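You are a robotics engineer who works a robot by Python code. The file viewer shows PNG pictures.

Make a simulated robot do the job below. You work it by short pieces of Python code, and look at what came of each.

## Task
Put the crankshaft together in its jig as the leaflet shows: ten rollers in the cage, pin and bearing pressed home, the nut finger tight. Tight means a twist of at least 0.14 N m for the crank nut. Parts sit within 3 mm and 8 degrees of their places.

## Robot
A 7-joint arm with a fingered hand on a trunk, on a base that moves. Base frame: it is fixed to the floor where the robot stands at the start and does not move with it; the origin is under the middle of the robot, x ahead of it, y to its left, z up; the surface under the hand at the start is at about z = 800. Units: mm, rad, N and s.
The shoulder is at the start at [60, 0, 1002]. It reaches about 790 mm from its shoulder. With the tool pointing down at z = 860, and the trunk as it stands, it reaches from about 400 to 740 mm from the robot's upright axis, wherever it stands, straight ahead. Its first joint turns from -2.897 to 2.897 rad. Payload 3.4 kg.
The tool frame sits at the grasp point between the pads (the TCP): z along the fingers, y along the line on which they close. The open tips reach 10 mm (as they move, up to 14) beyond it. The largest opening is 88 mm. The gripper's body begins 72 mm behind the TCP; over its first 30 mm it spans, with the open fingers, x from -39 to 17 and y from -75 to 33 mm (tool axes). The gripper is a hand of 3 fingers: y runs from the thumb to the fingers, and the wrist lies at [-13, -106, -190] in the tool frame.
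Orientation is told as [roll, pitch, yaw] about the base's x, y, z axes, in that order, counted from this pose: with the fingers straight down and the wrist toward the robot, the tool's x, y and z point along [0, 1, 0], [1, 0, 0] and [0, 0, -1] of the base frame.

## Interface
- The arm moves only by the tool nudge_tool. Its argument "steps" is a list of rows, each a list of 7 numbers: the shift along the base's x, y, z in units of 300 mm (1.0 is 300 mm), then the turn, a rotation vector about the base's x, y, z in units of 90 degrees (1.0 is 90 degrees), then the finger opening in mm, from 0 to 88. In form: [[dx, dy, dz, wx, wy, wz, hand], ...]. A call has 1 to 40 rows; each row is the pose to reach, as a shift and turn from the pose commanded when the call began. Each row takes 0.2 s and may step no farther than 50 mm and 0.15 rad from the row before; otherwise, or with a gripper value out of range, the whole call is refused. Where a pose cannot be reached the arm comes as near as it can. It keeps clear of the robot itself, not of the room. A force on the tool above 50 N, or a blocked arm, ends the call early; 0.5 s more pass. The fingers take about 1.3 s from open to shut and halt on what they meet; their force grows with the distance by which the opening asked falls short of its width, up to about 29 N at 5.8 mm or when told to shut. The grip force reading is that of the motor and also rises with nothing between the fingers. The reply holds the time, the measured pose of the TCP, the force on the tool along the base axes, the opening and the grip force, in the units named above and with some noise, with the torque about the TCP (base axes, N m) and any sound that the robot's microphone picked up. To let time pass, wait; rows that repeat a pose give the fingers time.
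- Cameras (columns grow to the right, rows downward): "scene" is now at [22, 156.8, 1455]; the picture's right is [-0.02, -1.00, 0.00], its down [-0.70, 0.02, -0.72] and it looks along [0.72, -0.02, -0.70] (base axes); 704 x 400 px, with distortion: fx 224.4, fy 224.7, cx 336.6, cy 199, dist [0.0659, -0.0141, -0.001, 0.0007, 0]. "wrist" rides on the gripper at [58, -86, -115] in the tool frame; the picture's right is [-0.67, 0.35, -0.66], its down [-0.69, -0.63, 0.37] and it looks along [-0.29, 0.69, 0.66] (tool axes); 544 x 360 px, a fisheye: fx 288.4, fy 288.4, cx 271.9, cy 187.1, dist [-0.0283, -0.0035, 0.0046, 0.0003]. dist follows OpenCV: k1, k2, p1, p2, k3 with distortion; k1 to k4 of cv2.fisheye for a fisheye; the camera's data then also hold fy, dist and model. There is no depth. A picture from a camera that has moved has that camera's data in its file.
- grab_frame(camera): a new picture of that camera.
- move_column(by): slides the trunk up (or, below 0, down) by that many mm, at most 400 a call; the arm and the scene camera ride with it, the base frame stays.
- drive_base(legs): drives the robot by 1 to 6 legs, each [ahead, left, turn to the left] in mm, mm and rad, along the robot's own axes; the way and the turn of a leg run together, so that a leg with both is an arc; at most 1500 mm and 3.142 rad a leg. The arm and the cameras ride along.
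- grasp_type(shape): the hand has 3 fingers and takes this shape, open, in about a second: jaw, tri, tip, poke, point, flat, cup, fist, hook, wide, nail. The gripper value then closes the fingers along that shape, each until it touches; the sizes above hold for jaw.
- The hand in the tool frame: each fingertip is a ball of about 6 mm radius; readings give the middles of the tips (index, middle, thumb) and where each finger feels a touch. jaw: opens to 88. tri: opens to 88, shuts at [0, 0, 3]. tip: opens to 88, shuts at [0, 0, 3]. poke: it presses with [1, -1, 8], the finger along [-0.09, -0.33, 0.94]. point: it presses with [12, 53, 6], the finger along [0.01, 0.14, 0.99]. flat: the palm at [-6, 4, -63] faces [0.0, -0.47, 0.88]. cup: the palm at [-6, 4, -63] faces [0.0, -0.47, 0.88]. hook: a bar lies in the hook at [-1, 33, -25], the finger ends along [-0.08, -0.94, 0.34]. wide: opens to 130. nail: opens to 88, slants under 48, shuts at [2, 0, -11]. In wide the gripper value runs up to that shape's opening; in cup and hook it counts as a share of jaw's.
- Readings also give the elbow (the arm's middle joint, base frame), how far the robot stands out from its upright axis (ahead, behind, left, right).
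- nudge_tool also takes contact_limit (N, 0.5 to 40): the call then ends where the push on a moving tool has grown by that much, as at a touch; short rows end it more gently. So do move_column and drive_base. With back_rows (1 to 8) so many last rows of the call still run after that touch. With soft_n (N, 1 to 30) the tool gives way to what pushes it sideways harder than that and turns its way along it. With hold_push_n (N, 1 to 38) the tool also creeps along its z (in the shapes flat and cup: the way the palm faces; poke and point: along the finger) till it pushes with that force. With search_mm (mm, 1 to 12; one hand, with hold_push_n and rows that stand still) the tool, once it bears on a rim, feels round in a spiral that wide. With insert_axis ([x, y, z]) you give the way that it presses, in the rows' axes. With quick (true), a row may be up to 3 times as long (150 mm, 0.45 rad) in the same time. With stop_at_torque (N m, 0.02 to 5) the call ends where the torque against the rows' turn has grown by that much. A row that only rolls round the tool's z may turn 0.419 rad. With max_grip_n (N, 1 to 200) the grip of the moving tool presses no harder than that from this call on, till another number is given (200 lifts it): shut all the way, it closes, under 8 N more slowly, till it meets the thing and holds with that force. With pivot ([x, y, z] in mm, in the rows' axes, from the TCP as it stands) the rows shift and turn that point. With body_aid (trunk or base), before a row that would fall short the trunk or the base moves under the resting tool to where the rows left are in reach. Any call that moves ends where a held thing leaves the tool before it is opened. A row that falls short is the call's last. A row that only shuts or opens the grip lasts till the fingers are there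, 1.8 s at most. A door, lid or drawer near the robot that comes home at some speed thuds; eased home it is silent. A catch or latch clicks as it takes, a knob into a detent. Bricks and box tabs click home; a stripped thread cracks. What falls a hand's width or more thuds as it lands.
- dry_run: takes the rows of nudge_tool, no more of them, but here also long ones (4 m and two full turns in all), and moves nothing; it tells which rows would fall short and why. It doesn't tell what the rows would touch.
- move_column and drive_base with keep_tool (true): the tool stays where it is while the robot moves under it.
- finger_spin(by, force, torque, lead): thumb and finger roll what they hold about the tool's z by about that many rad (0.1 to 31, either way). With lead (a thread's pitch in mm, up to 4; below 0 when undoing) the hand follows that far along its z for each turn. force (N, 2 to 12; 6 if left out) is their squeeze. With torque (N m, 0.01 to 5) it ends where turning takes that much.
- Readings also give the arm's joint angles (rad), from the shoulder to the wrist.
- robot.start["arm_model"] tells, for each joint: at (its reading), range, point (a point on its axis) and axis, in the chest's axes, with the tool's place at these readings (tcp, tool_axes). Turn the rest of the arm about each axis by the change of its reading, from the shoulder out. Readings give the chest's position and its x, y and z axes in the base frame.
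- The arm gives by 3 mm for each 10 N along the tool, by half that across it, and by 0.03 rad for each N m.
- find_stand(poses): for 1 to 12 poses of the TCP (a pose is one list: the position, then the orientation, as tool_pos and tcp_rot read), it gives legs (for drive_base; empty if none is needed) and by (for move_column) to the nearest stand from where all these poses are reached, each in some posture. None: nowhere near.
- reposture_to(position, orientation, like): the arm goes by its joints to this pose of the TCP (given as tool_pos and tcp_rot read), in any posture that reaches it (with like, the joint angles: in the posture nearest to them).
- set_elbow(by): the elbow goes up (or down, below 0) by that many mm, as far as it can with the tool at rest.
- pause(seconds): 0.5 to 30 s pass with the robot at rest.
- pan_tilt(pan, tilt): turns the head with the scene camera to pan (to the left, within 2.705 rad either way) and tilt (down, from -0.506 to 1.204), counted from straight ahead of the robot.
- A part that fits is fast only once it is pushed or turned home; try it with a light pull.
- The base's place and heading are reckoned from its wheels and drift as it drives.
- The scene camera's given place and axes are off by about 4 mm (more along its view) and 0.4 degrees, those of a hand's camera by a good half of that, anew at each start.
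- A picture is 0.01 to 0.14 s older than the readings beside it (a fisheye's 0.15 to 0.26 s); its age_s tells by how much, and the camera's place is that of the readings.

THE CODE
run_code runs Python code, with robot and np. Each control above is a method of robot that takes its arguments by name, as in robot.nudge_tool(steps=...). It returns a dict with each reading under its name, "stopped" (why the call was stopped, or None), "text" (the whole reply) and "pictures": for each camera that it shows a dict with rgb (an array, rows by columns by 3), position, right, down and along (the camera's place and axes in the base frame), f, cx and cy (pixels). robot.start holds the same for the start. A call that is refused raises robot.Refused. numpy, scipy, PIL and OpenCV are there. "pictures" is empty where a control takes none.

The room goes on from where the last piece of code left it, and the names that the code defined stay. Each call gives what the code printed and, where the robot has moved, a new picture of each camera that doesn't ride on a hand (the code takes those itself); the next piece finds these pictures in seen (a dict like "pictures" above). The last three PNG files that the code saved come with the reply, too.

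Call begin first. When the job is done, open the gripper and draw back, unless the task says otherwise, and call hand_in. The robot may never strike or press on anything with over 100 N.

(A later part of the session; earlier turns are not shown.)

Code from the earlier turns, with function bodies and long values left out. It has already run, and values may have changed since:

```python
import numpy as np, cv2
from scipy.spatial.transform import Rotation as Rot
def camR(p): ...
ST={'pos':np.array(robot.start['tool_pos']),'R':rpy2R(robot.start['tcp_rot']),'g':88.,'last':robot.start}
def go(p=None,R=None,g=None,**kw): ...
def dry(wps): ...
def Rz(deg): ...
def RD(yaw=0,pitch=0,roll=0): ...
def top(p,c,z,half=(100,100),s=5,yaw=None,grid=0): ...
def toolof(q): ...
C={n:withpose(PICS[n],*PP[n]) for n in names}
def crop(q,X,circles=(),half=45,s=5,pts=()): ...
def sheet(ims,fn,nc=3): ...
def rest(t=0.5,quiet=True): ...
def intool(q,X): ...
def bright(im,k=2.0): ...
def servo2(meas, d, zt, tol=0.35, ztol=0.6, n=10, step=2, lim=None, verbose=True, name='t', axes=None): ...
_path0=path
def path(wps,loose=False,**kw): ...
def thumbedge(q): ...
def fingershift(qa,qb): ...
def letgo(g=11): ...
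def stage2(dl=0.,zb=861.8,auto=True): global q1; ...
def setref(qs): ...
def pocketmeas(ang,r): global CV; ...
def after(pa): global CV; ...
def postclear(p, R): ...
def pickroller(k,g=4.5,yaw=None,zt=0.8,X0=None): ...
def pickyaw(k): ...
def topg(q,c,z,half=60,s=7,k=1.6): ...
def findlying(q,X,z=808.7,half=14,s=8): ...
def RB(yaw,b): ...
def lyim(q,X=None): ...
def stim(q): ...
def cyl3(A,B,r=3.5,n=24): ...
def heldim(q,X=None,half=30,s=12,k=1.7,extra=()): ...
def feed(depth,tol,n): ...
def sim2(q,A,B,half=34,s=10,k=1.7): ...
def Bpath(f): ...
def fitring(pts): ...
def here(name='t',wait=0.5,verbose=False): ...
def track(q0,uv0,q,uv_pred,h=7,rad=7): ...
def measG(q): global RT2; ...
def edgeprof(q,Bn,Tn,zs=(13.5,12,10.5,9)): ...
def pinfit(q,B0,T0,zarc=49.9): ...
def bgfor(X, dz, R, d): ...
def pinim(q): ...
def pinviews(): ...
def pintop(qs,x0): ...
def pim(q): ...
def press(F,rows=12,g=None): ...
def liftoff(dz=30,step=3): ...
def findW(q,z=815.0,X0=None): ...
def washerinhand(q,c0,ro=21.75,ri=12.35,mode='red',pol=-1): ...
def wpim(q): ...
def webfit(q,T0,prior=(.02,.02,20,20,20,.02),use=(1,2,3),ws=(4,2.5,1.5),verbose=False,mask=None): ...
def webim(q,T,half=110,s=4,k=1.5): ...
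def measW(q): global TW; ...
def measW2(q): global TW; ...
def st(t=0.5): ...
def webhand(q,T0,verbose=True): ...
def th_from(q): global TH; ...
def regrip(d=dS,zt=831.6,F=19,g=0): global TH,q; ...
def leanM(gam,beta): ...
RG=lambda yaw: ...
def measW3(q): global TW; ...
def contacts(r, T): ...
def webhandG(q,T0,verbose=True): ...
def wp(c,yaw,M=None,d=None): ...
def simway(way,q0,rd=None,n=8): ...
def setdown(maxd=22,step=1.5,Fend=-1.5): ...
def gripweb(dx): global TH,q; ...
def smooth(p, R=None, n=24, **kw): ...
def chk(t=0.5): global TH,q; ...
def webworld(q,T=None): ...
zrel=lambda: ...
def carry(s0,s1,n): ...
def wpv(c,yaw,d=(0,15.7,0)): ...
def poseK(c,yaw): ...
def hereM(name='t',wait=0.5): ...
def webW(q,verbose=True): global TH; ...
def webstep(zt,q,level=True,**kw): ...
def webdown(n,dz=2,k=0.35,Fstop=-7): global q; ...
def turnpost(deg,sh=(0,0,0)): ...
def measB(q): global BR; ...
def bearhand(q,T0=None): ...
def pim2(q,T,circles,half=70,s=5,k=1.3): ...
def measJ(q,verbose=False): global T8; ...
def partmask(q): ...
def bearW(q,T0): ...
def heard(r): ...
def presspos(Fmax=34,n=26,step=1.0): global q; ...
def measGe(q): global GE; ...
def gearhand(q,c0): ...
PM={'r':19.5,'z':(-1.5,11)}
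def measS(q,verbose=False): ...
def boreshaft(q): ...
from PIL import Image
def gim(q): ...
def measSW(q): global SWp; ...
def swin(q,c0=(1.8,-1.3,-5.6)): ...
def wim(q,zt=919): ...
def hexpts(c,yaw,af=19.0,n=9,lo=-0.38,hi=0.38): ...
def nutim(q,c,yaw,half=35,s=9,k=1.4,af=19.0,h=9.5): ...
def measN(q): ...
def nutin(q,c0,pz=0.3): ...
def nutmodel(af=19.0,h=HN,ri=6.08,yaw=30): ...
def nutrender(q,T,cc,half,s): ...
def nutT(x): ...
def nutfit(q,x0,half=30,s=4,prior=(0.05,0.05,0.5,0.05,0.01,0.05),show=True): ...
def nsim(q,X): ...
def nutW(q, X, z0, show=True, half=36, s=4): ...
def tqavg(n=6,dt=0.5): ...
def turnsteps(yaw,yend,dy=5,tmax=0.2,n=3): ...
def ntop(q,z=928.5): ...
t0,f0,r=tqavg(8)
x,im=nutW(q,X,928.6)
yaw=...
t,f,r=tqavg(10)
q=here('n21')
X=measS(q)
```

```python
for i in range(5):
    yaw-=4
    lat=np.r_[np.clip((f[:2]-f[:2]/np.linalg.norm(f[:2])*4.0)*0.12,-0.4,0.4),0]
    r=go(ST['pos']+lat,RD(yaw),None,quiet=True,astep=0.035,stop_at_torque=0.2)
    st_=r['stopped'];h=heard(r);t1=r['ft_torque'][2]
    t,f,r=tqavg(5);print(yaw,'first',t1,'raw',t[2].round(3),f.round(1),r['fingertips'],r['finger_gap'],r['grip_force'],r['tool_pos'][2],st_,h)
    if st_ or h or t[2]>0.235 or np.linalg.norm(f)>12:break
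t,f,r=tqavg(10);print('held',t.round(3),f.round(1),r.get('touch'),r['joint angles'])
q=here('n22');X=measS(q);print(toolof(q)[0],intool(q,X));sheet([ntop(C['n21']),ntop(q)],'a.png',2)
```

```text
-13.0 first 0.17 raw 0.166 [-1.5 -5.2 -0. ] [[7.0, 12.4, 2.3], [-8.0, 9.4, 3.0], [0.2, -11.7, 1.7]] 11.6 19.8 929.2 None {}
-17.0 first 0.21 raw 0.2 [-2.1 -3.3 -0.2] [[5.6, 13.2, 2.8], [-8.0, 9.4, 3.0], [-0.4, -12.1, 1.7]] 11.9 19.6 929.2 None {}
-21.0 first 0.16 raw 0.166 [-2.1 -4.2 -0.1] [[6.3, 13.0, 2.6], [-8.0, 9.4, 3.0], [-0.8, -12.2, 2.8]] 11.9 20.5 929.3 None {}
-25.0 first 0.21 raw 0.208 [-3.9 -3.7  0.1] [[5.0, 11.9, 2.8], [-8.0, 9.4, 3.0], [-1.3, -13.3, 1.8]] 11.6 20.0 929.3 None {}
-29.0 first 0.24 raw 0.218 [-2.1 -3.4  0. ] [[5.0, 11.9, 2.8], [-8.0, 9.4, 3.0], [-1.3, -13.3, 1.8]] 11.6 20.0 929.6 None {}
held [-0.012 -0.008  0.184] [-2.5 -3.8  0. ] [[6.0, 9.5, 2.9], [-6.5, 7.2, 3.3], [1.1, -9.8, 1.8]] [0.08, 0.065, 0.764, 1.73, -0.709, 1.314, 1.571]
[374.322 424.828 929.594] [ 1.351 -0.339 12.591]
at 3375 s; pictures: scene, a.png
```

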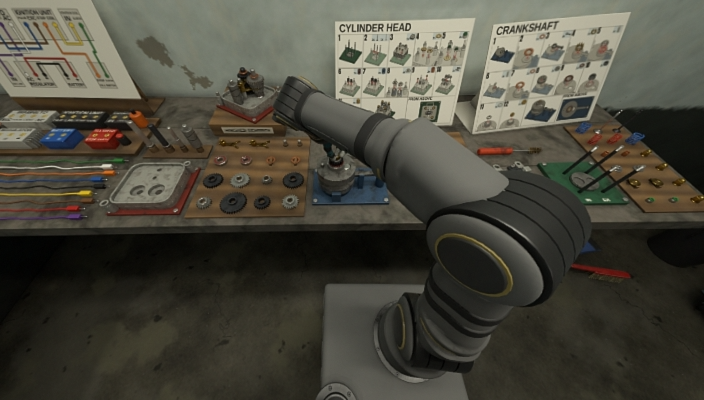

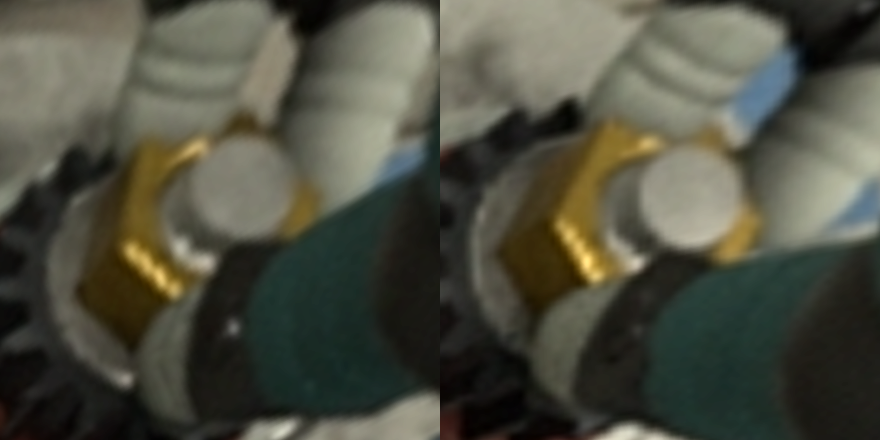

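```python
r=go(None,None,36.,quiet=True,hold=3);t1,f1,r=tqavg(12);print('zero',t1.round(3),f1.round(2),r.get('touch'))
r=go(ST['pos']+[0,0,45],None,None,step=5,quiet=True,contact_limit=4)
r=go([378,430,975],RD(30),None,quiet=True,astep=0.1)
PM['r']=0.1
r=go([376,428,958],RD(30),50.,quiet=True)
q=here('n23');X=measS(q,True);x,im=nutW(q,X,928.6);Image.fromarray(im).save('a.png')
print(camR(q),q['position'],q['along'])
# a low view: pitch the hand so that the camera looks nearly level
camT=np.array([58,-86,-115.])
for pit in (25,35):
    for yw in (30,10):
        R=Rot.from_rotvec(-np.radians(pit)*(Rz(yw)@[0,1,0])).as_matrix()@RD(yw)
        cam=np.array([375,424,925])+Rz(yw)@np.array([-140,60,50]);tcp=cam-R@camT
        print(pit,yw,'tcp',tcp.round(),'along',(R@[-0.29,0.69,0.66]).round(2),'wrist',(tcp+R@[-13,-106,-190]).round())
```

```text
zero [ 0.006  0.002 -0.004] [0.07 0.01 0.03] None
pose t [374.345 425.652 888.96 ] rot deg [ 0.014 -0.022  0.   ] [50, 35, 5] 0.13
nut top 928.64 yaw 5.8 off [ 0.02 -0.01] cost 2.7
[[ 0.636 -0.206  0.744]
 [-0.41  -0.906  0.1  ]
 [ 0.654 -0.369 -0.661]] [ 273.593  434.022 1072.176] [ 0.744  0.1   -0.661]
25 30 tcp [362. 419. 907.] along [ 0.93  0.2  -0.31] wrist [ 216.  320. 1035.]
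25 10 tcp [361. 424. 907.] along [ 0.94 -0.13 -0.31] wrist [ 190.  380. 1035.]
35 30 tcp [371. 424. 930.] along [ 0.96  0.22 -0.14] wrist [ 208.  315. 1025.]
35 10 tcp [371. 425. 930.] along [ 0.98 -0.12 -0.14] wrist [ 181.  379. 1025.]
at 3390 s; pictures: scene, a.png
```

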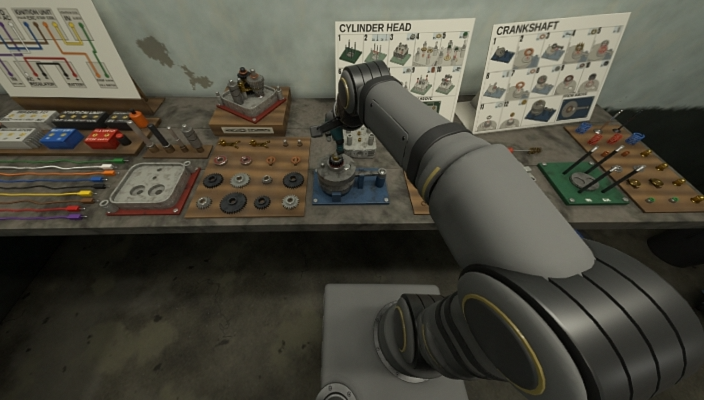

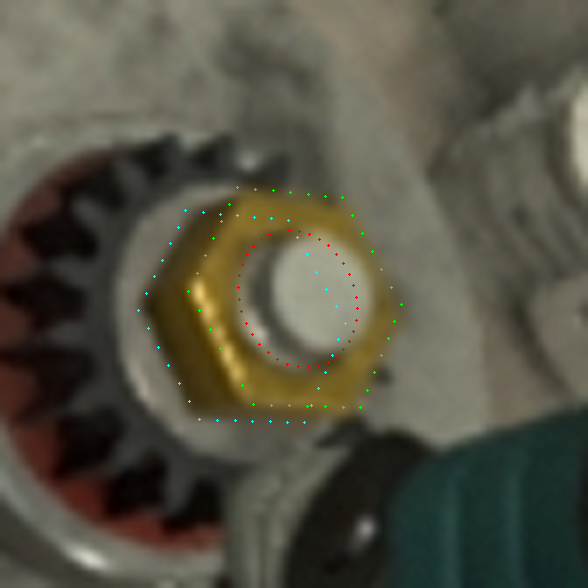

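```python
def RP(yw,pit):return Rot.from_rotvec(-np.radians(pit)*(Rz(yw)@[0,1,0])).as_matrix()@RD(yw)
for yw,pit,tcp in [(-20,35,[315,430,930]),(-40,35,[320,465,925]),(-10,35,[305,415,930]),(-55,35,[345,485,925])]:
    R=RP(yw,pit);tcp=np.array(tcp,float);cam=tcp+R@camT;v=np.array([375,424,920])-cam
    vt=R.T@v;al=np.array([-0.29,0.69,0.66]);rt=np.array([-0.67,0.35,-0.66]);dn=np.array([-0.69,-0.63,0.37])
    th=np.arccos(vt@al/np.linalg.norm(vt));u=np.array([vt@rt,vt@dn]);u=u/np.linalg.norm(u)*288*th+[272,187]
    print(yw,pit,'cam',cam.round(),'dist',np.linalg.norm(v).round(),'elev',np.degrees(np.arcsin(-v[2]/np.linalg.norm(v))).round(),'px',u.round())
    dry([([360,445,1000],RD(0),None),(tcp+[0,0,70],R,None),(tcp,R,None)])
```

```text
-20 35 cam [207. 531. 975.] dist 207.0 elev 15.0 px [227. 198.]
every row is in reach
fingertips at the last pose, as now bent (base frame): [[341.0, 429.0, 944.0], [336.0, 416.0, 945.0], [289.0, 440.0, 910.0]]
-40 35 cam [253. 597. 970.] dist 218.0 elev 13.0 px [242. 200.]
every row is in reach
fingertips at the last pose, as now bent (base frame): [[343.0, 454.0, 939.0], [334.0, 444.0, 940.0], [298.0, 483.0, 905.0]]
-10 35 cam [181. 496. 975.] dist 214.0 elev 15.0 px [222. 187.]
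every row is in reach
fingertips at the last pose, as now bent (base frame): [[331.0, 419.0, 944.0], [328.0, 405.0, 945.0], [278.0, 421.0, 910.0]]
-55 35 cam [314. 630. 970.] dist 220.0 elev 13.0 px [257. 214.]
every row is in reach
fingertips at the last pose, as now bent (base frame): [[364.0, 468.0, 939.0], [352.0, 461.0, 940.0], [328.0, 508.0, 905.0]]
at 3390 s; pictures: scene
```

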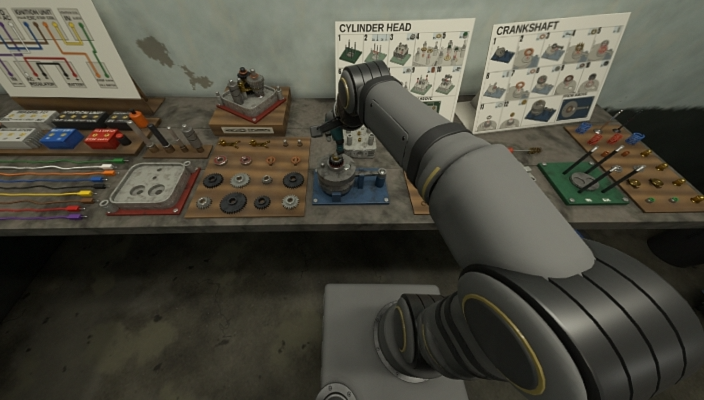

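```python
R=RP(-15,35)
r=path([([360,430,1000],RD(0),None),([335,405,1000],R,None)],quiet=True,astep=0.1)
r=go([335,402,940],R,None,quiet=True,step=5,contact_limit=3);print(r['stopped'],r['joint angles'])
q=here('f1');X=measS(q,True);print(q['position'])
Image.fromarray(q['rgb']).resize((1088,720),Image.LANCZOS).save('b.png')
cs_=[(X[0],X[1],932.5,4.9),(X[0],X[1],919,12.75),(X[0],X[1],917,18.5),(X[0],X[1],904.8,23.5)]
sheet([bright(crop(q,[X[0],X[1],912],[],half=50,s=8),1.5),bright(crop(q,[X[0],X[1],912],cs_,half=50,s=8),1.5)],'a.png',2)
```

```text
None [0.237, -0.497, 1.035, 2.285, -0.99, 0.956, 1.85]
pose t [374.    425.699 888.967] rot deg [ 0.033 -0.012  0.   ] [51, 41, 22] 0.21
[217.363 491.041 984.221]
at 3397 s; pictures: scene, b.png, a.png
```

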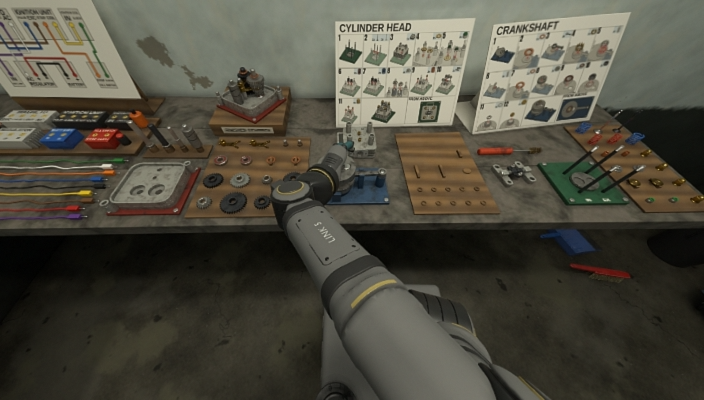

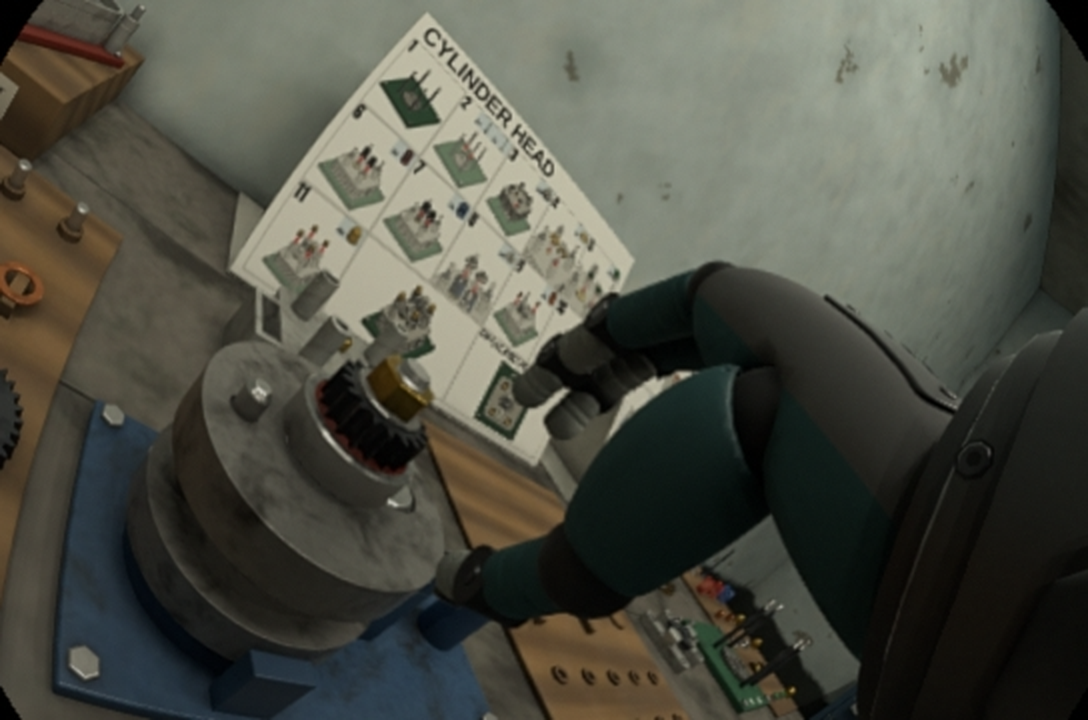

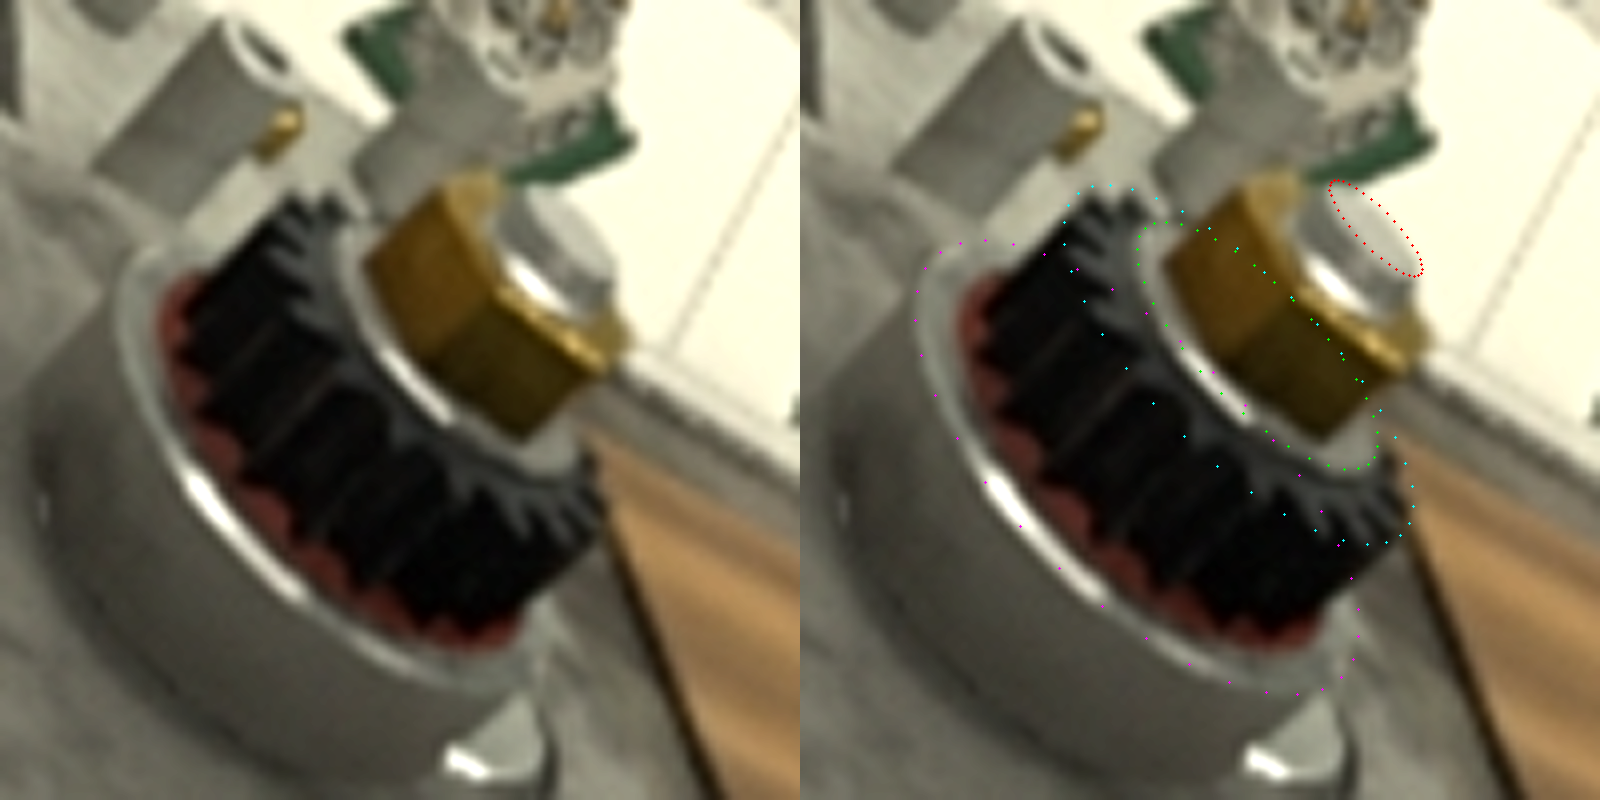

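```python
r=go([335,405,1005],None,None,quiet=True,step=15)
r=path([([370,400,1010],RD(5),None),([385,350,985],RD(20),None)],quiet=True,astep=0.1);print(r['joint angles'])
q=here('f2');a=q['rgb']
r=go([395,300,960],RD(55),None,quiet=True,astep=0.1,contact_limit=5);print(r['stopped'],r['joint angles'])
q=here('f3');b=q['rgb']
Image.fromarray(a).resize((1088,720),Image.LANCZOS).save('a.png');Image.fromarray(b).resize((1088,720),Image.LANCZOS).save('b.png')
r=go([470,200,980],RD(0),None,quiet=True,astep=0.1);q=here('f4')
r=go([560,60,930],RD(-5),None,quiet=True,astep=0.1);q=here('f5')
Image.fromarray(q['rgb']).resize((1360,900),Image.LANCZOS).save('c.png')
```

```text
[-0.145, -0.295, 0.042, 1.895, -0.026, 0.897, 0.068]
None [-0.3, -0.206, -0.408, 1.876, 0.456, 1.054, -1.005]
at 3410 s; pictures: scene, a.png, b.png, c.png
```

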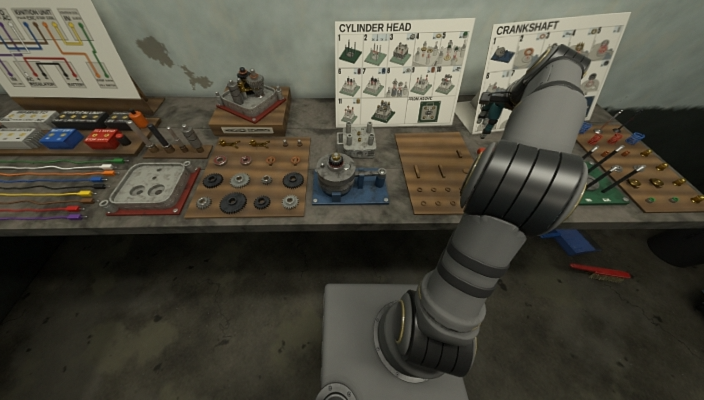

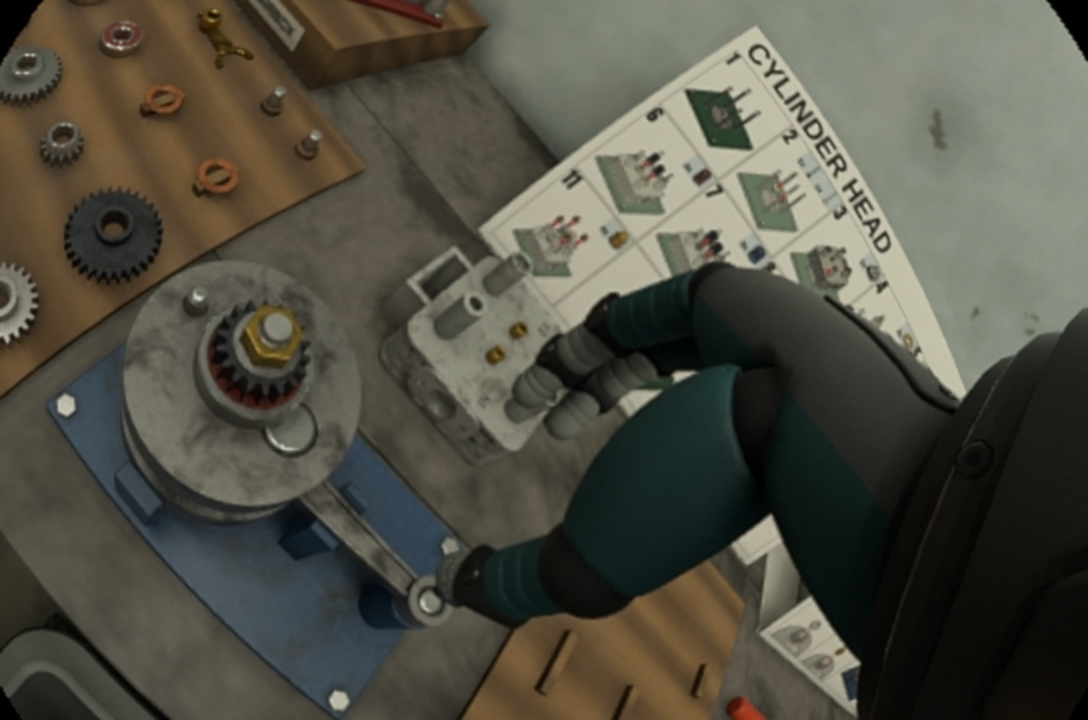

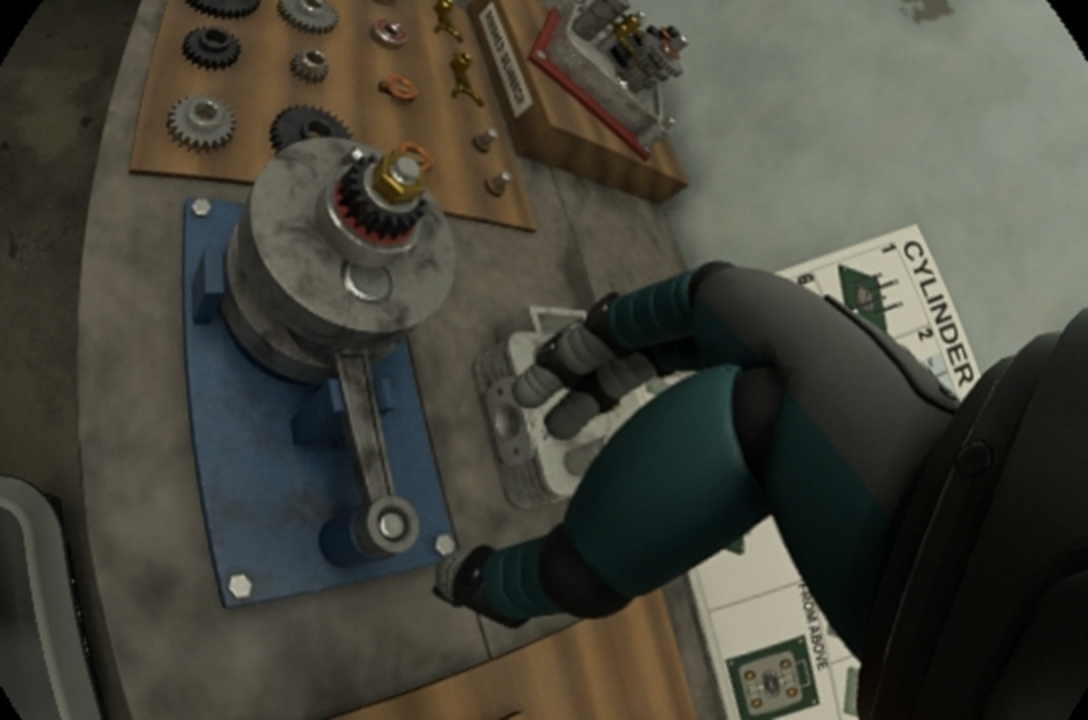

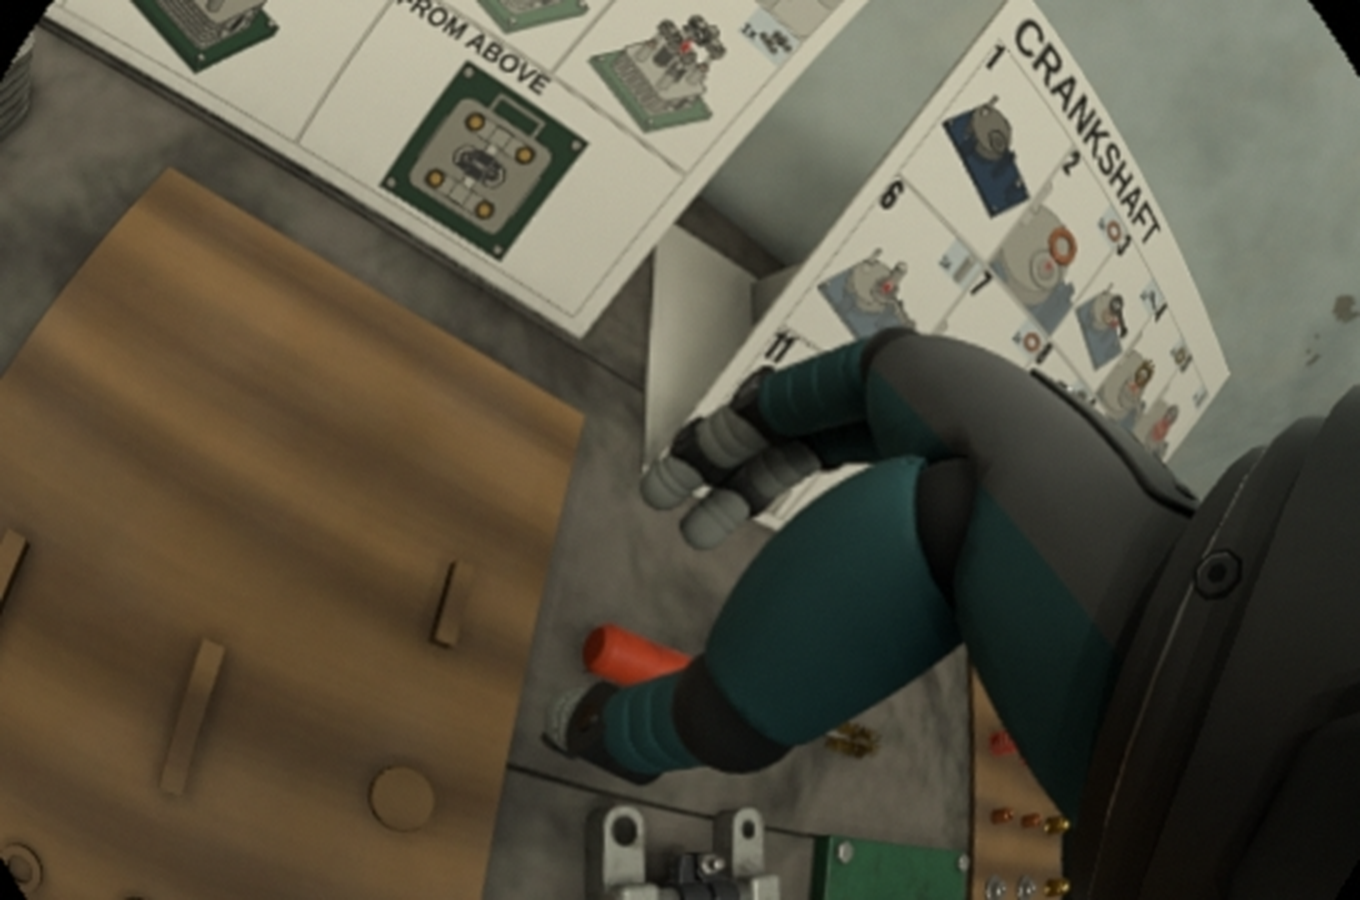

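```python
r=go([520,20,950],RD(-20),None,quiet=True,astep=0.1)
r=go([520,-10,950],RP(-45,20),None,quiet=True,astep=0.1,contact_limit=8);print(r['stopped'],r['joint angles'])
q=here('f6')
im=Image.fromarray(q['rgb']).resize((1632,1080),Image.LANCZOS).rotate(35,resample=Image.BICUBIC);im.save('a.png')
```

```text
None [-0.241, 0.108, -0.766, 1.778, -0.787, 0.511, 1.068]
at 3414 s; pictures: scene, a.png
```

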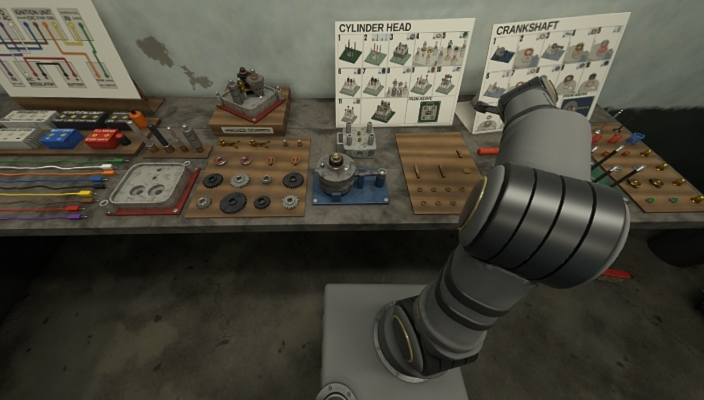

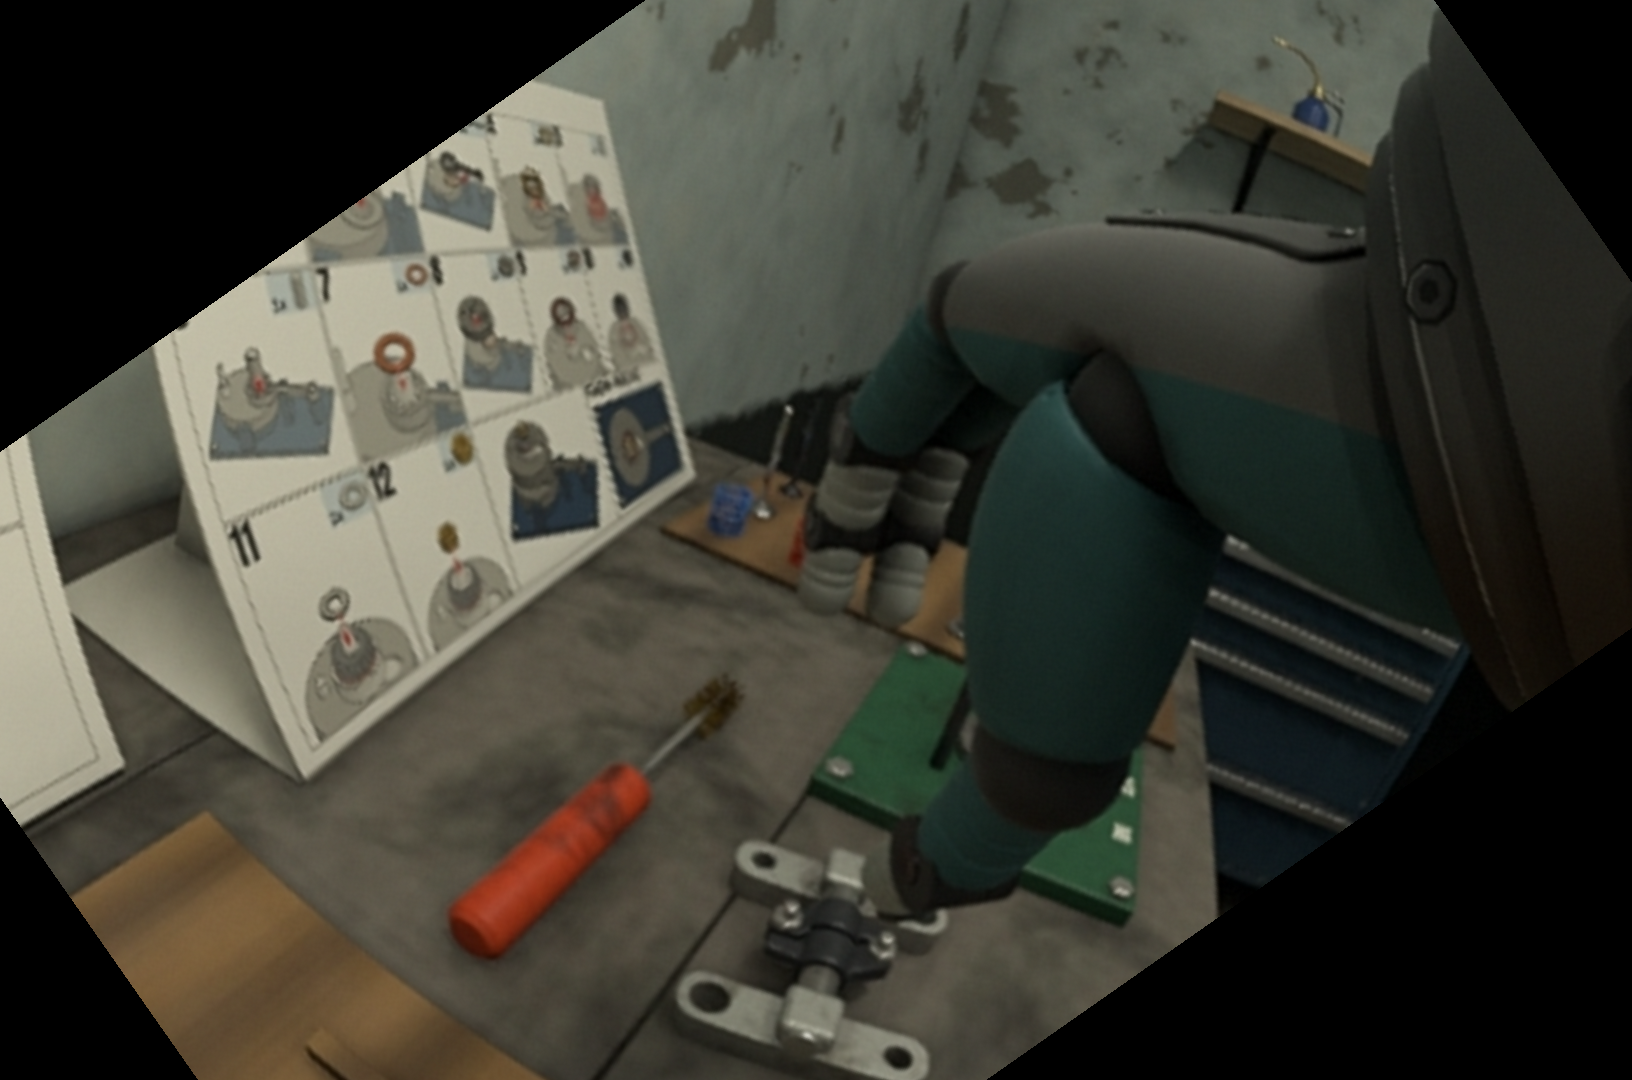

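```python
r=path([([490,20,1020],RD(-20),None),([430,90,1070],RD(-8),None)],quiet=True,astep=0.1)
r=go(None,None,88.,quiet=True);r=rest(2);print(r['text'])
p=robot.grab_frame(camera='scene')['pictures']['scene']['rgb']
Image.fromarray(p[100:240,280:520]).resize((1440,840),Image.LANCZOS).save('a.png')
```

```text
clock: 3423.4
tool_pos: [425.2, 94.0, 1068.2]
tcp_rot: [0.003, 0.0, -0.134]
ft_force: [0.1, 0.2, 0.2]
mean force: [-0.17, -0.04, -0.01]
ft_torque: [-0.01, 0.0, -0.01]
finger_gap: 82.3
grip_force: 0.1
shape: tri
fingertips: [[6.7, 47.6, 3.0], [-6.9, 50.4, 2.8], [0.5, -49.7, 1.2]]
joint angles: [-0.094, -0.173, -0.546, 1.478, -0.017, 1.169, -0.117]
elbow: [34.1, 165.8, 1153.3]
trunk travel left (down, up): [-364.0, 226.0]
robot x, y, heading: [-12.3, 176.6, 0.22]
stands out: [469.0, 275.0, 279.0, 271.0]
chest position: [-12.6, 178.1, 890.7]
chest axes: [[0.9755, 0.2202, 0.0006], [-0.2202, 0.9755, -0.0003], [-0.0007, 0.0002, 1.0]]
head pan, tilt: [0.0, 0.949]
stops so far: 1, the hardest at 61 N
at 3423 s; pictures: scene, a.png
```

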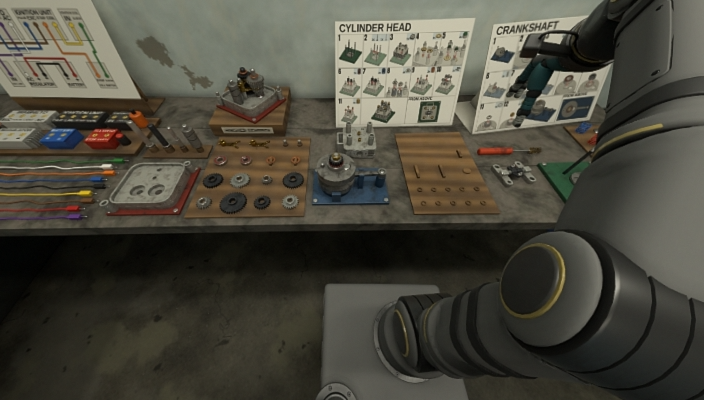

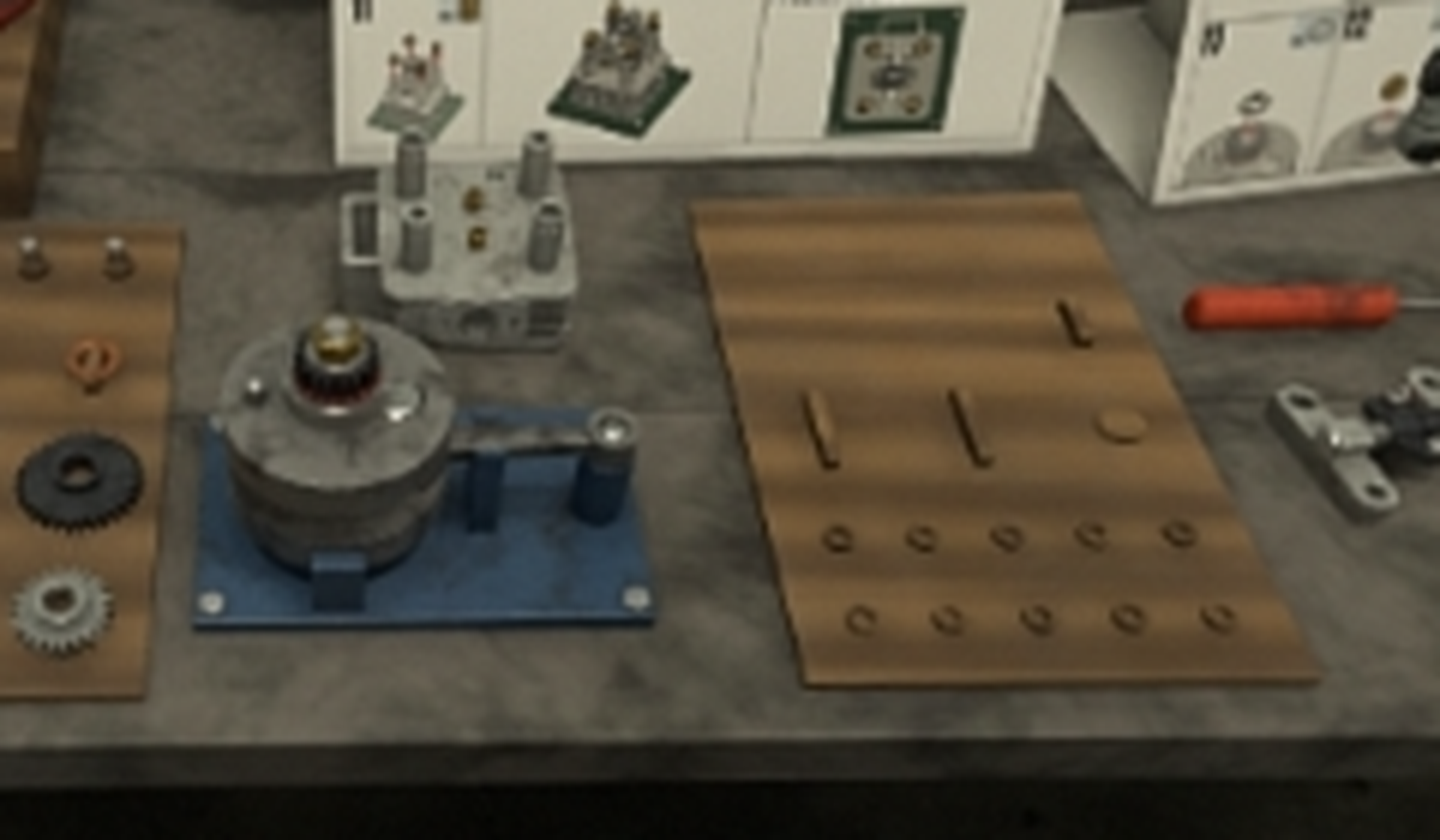

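Request:
hand_in()

```text
Handed in.
```

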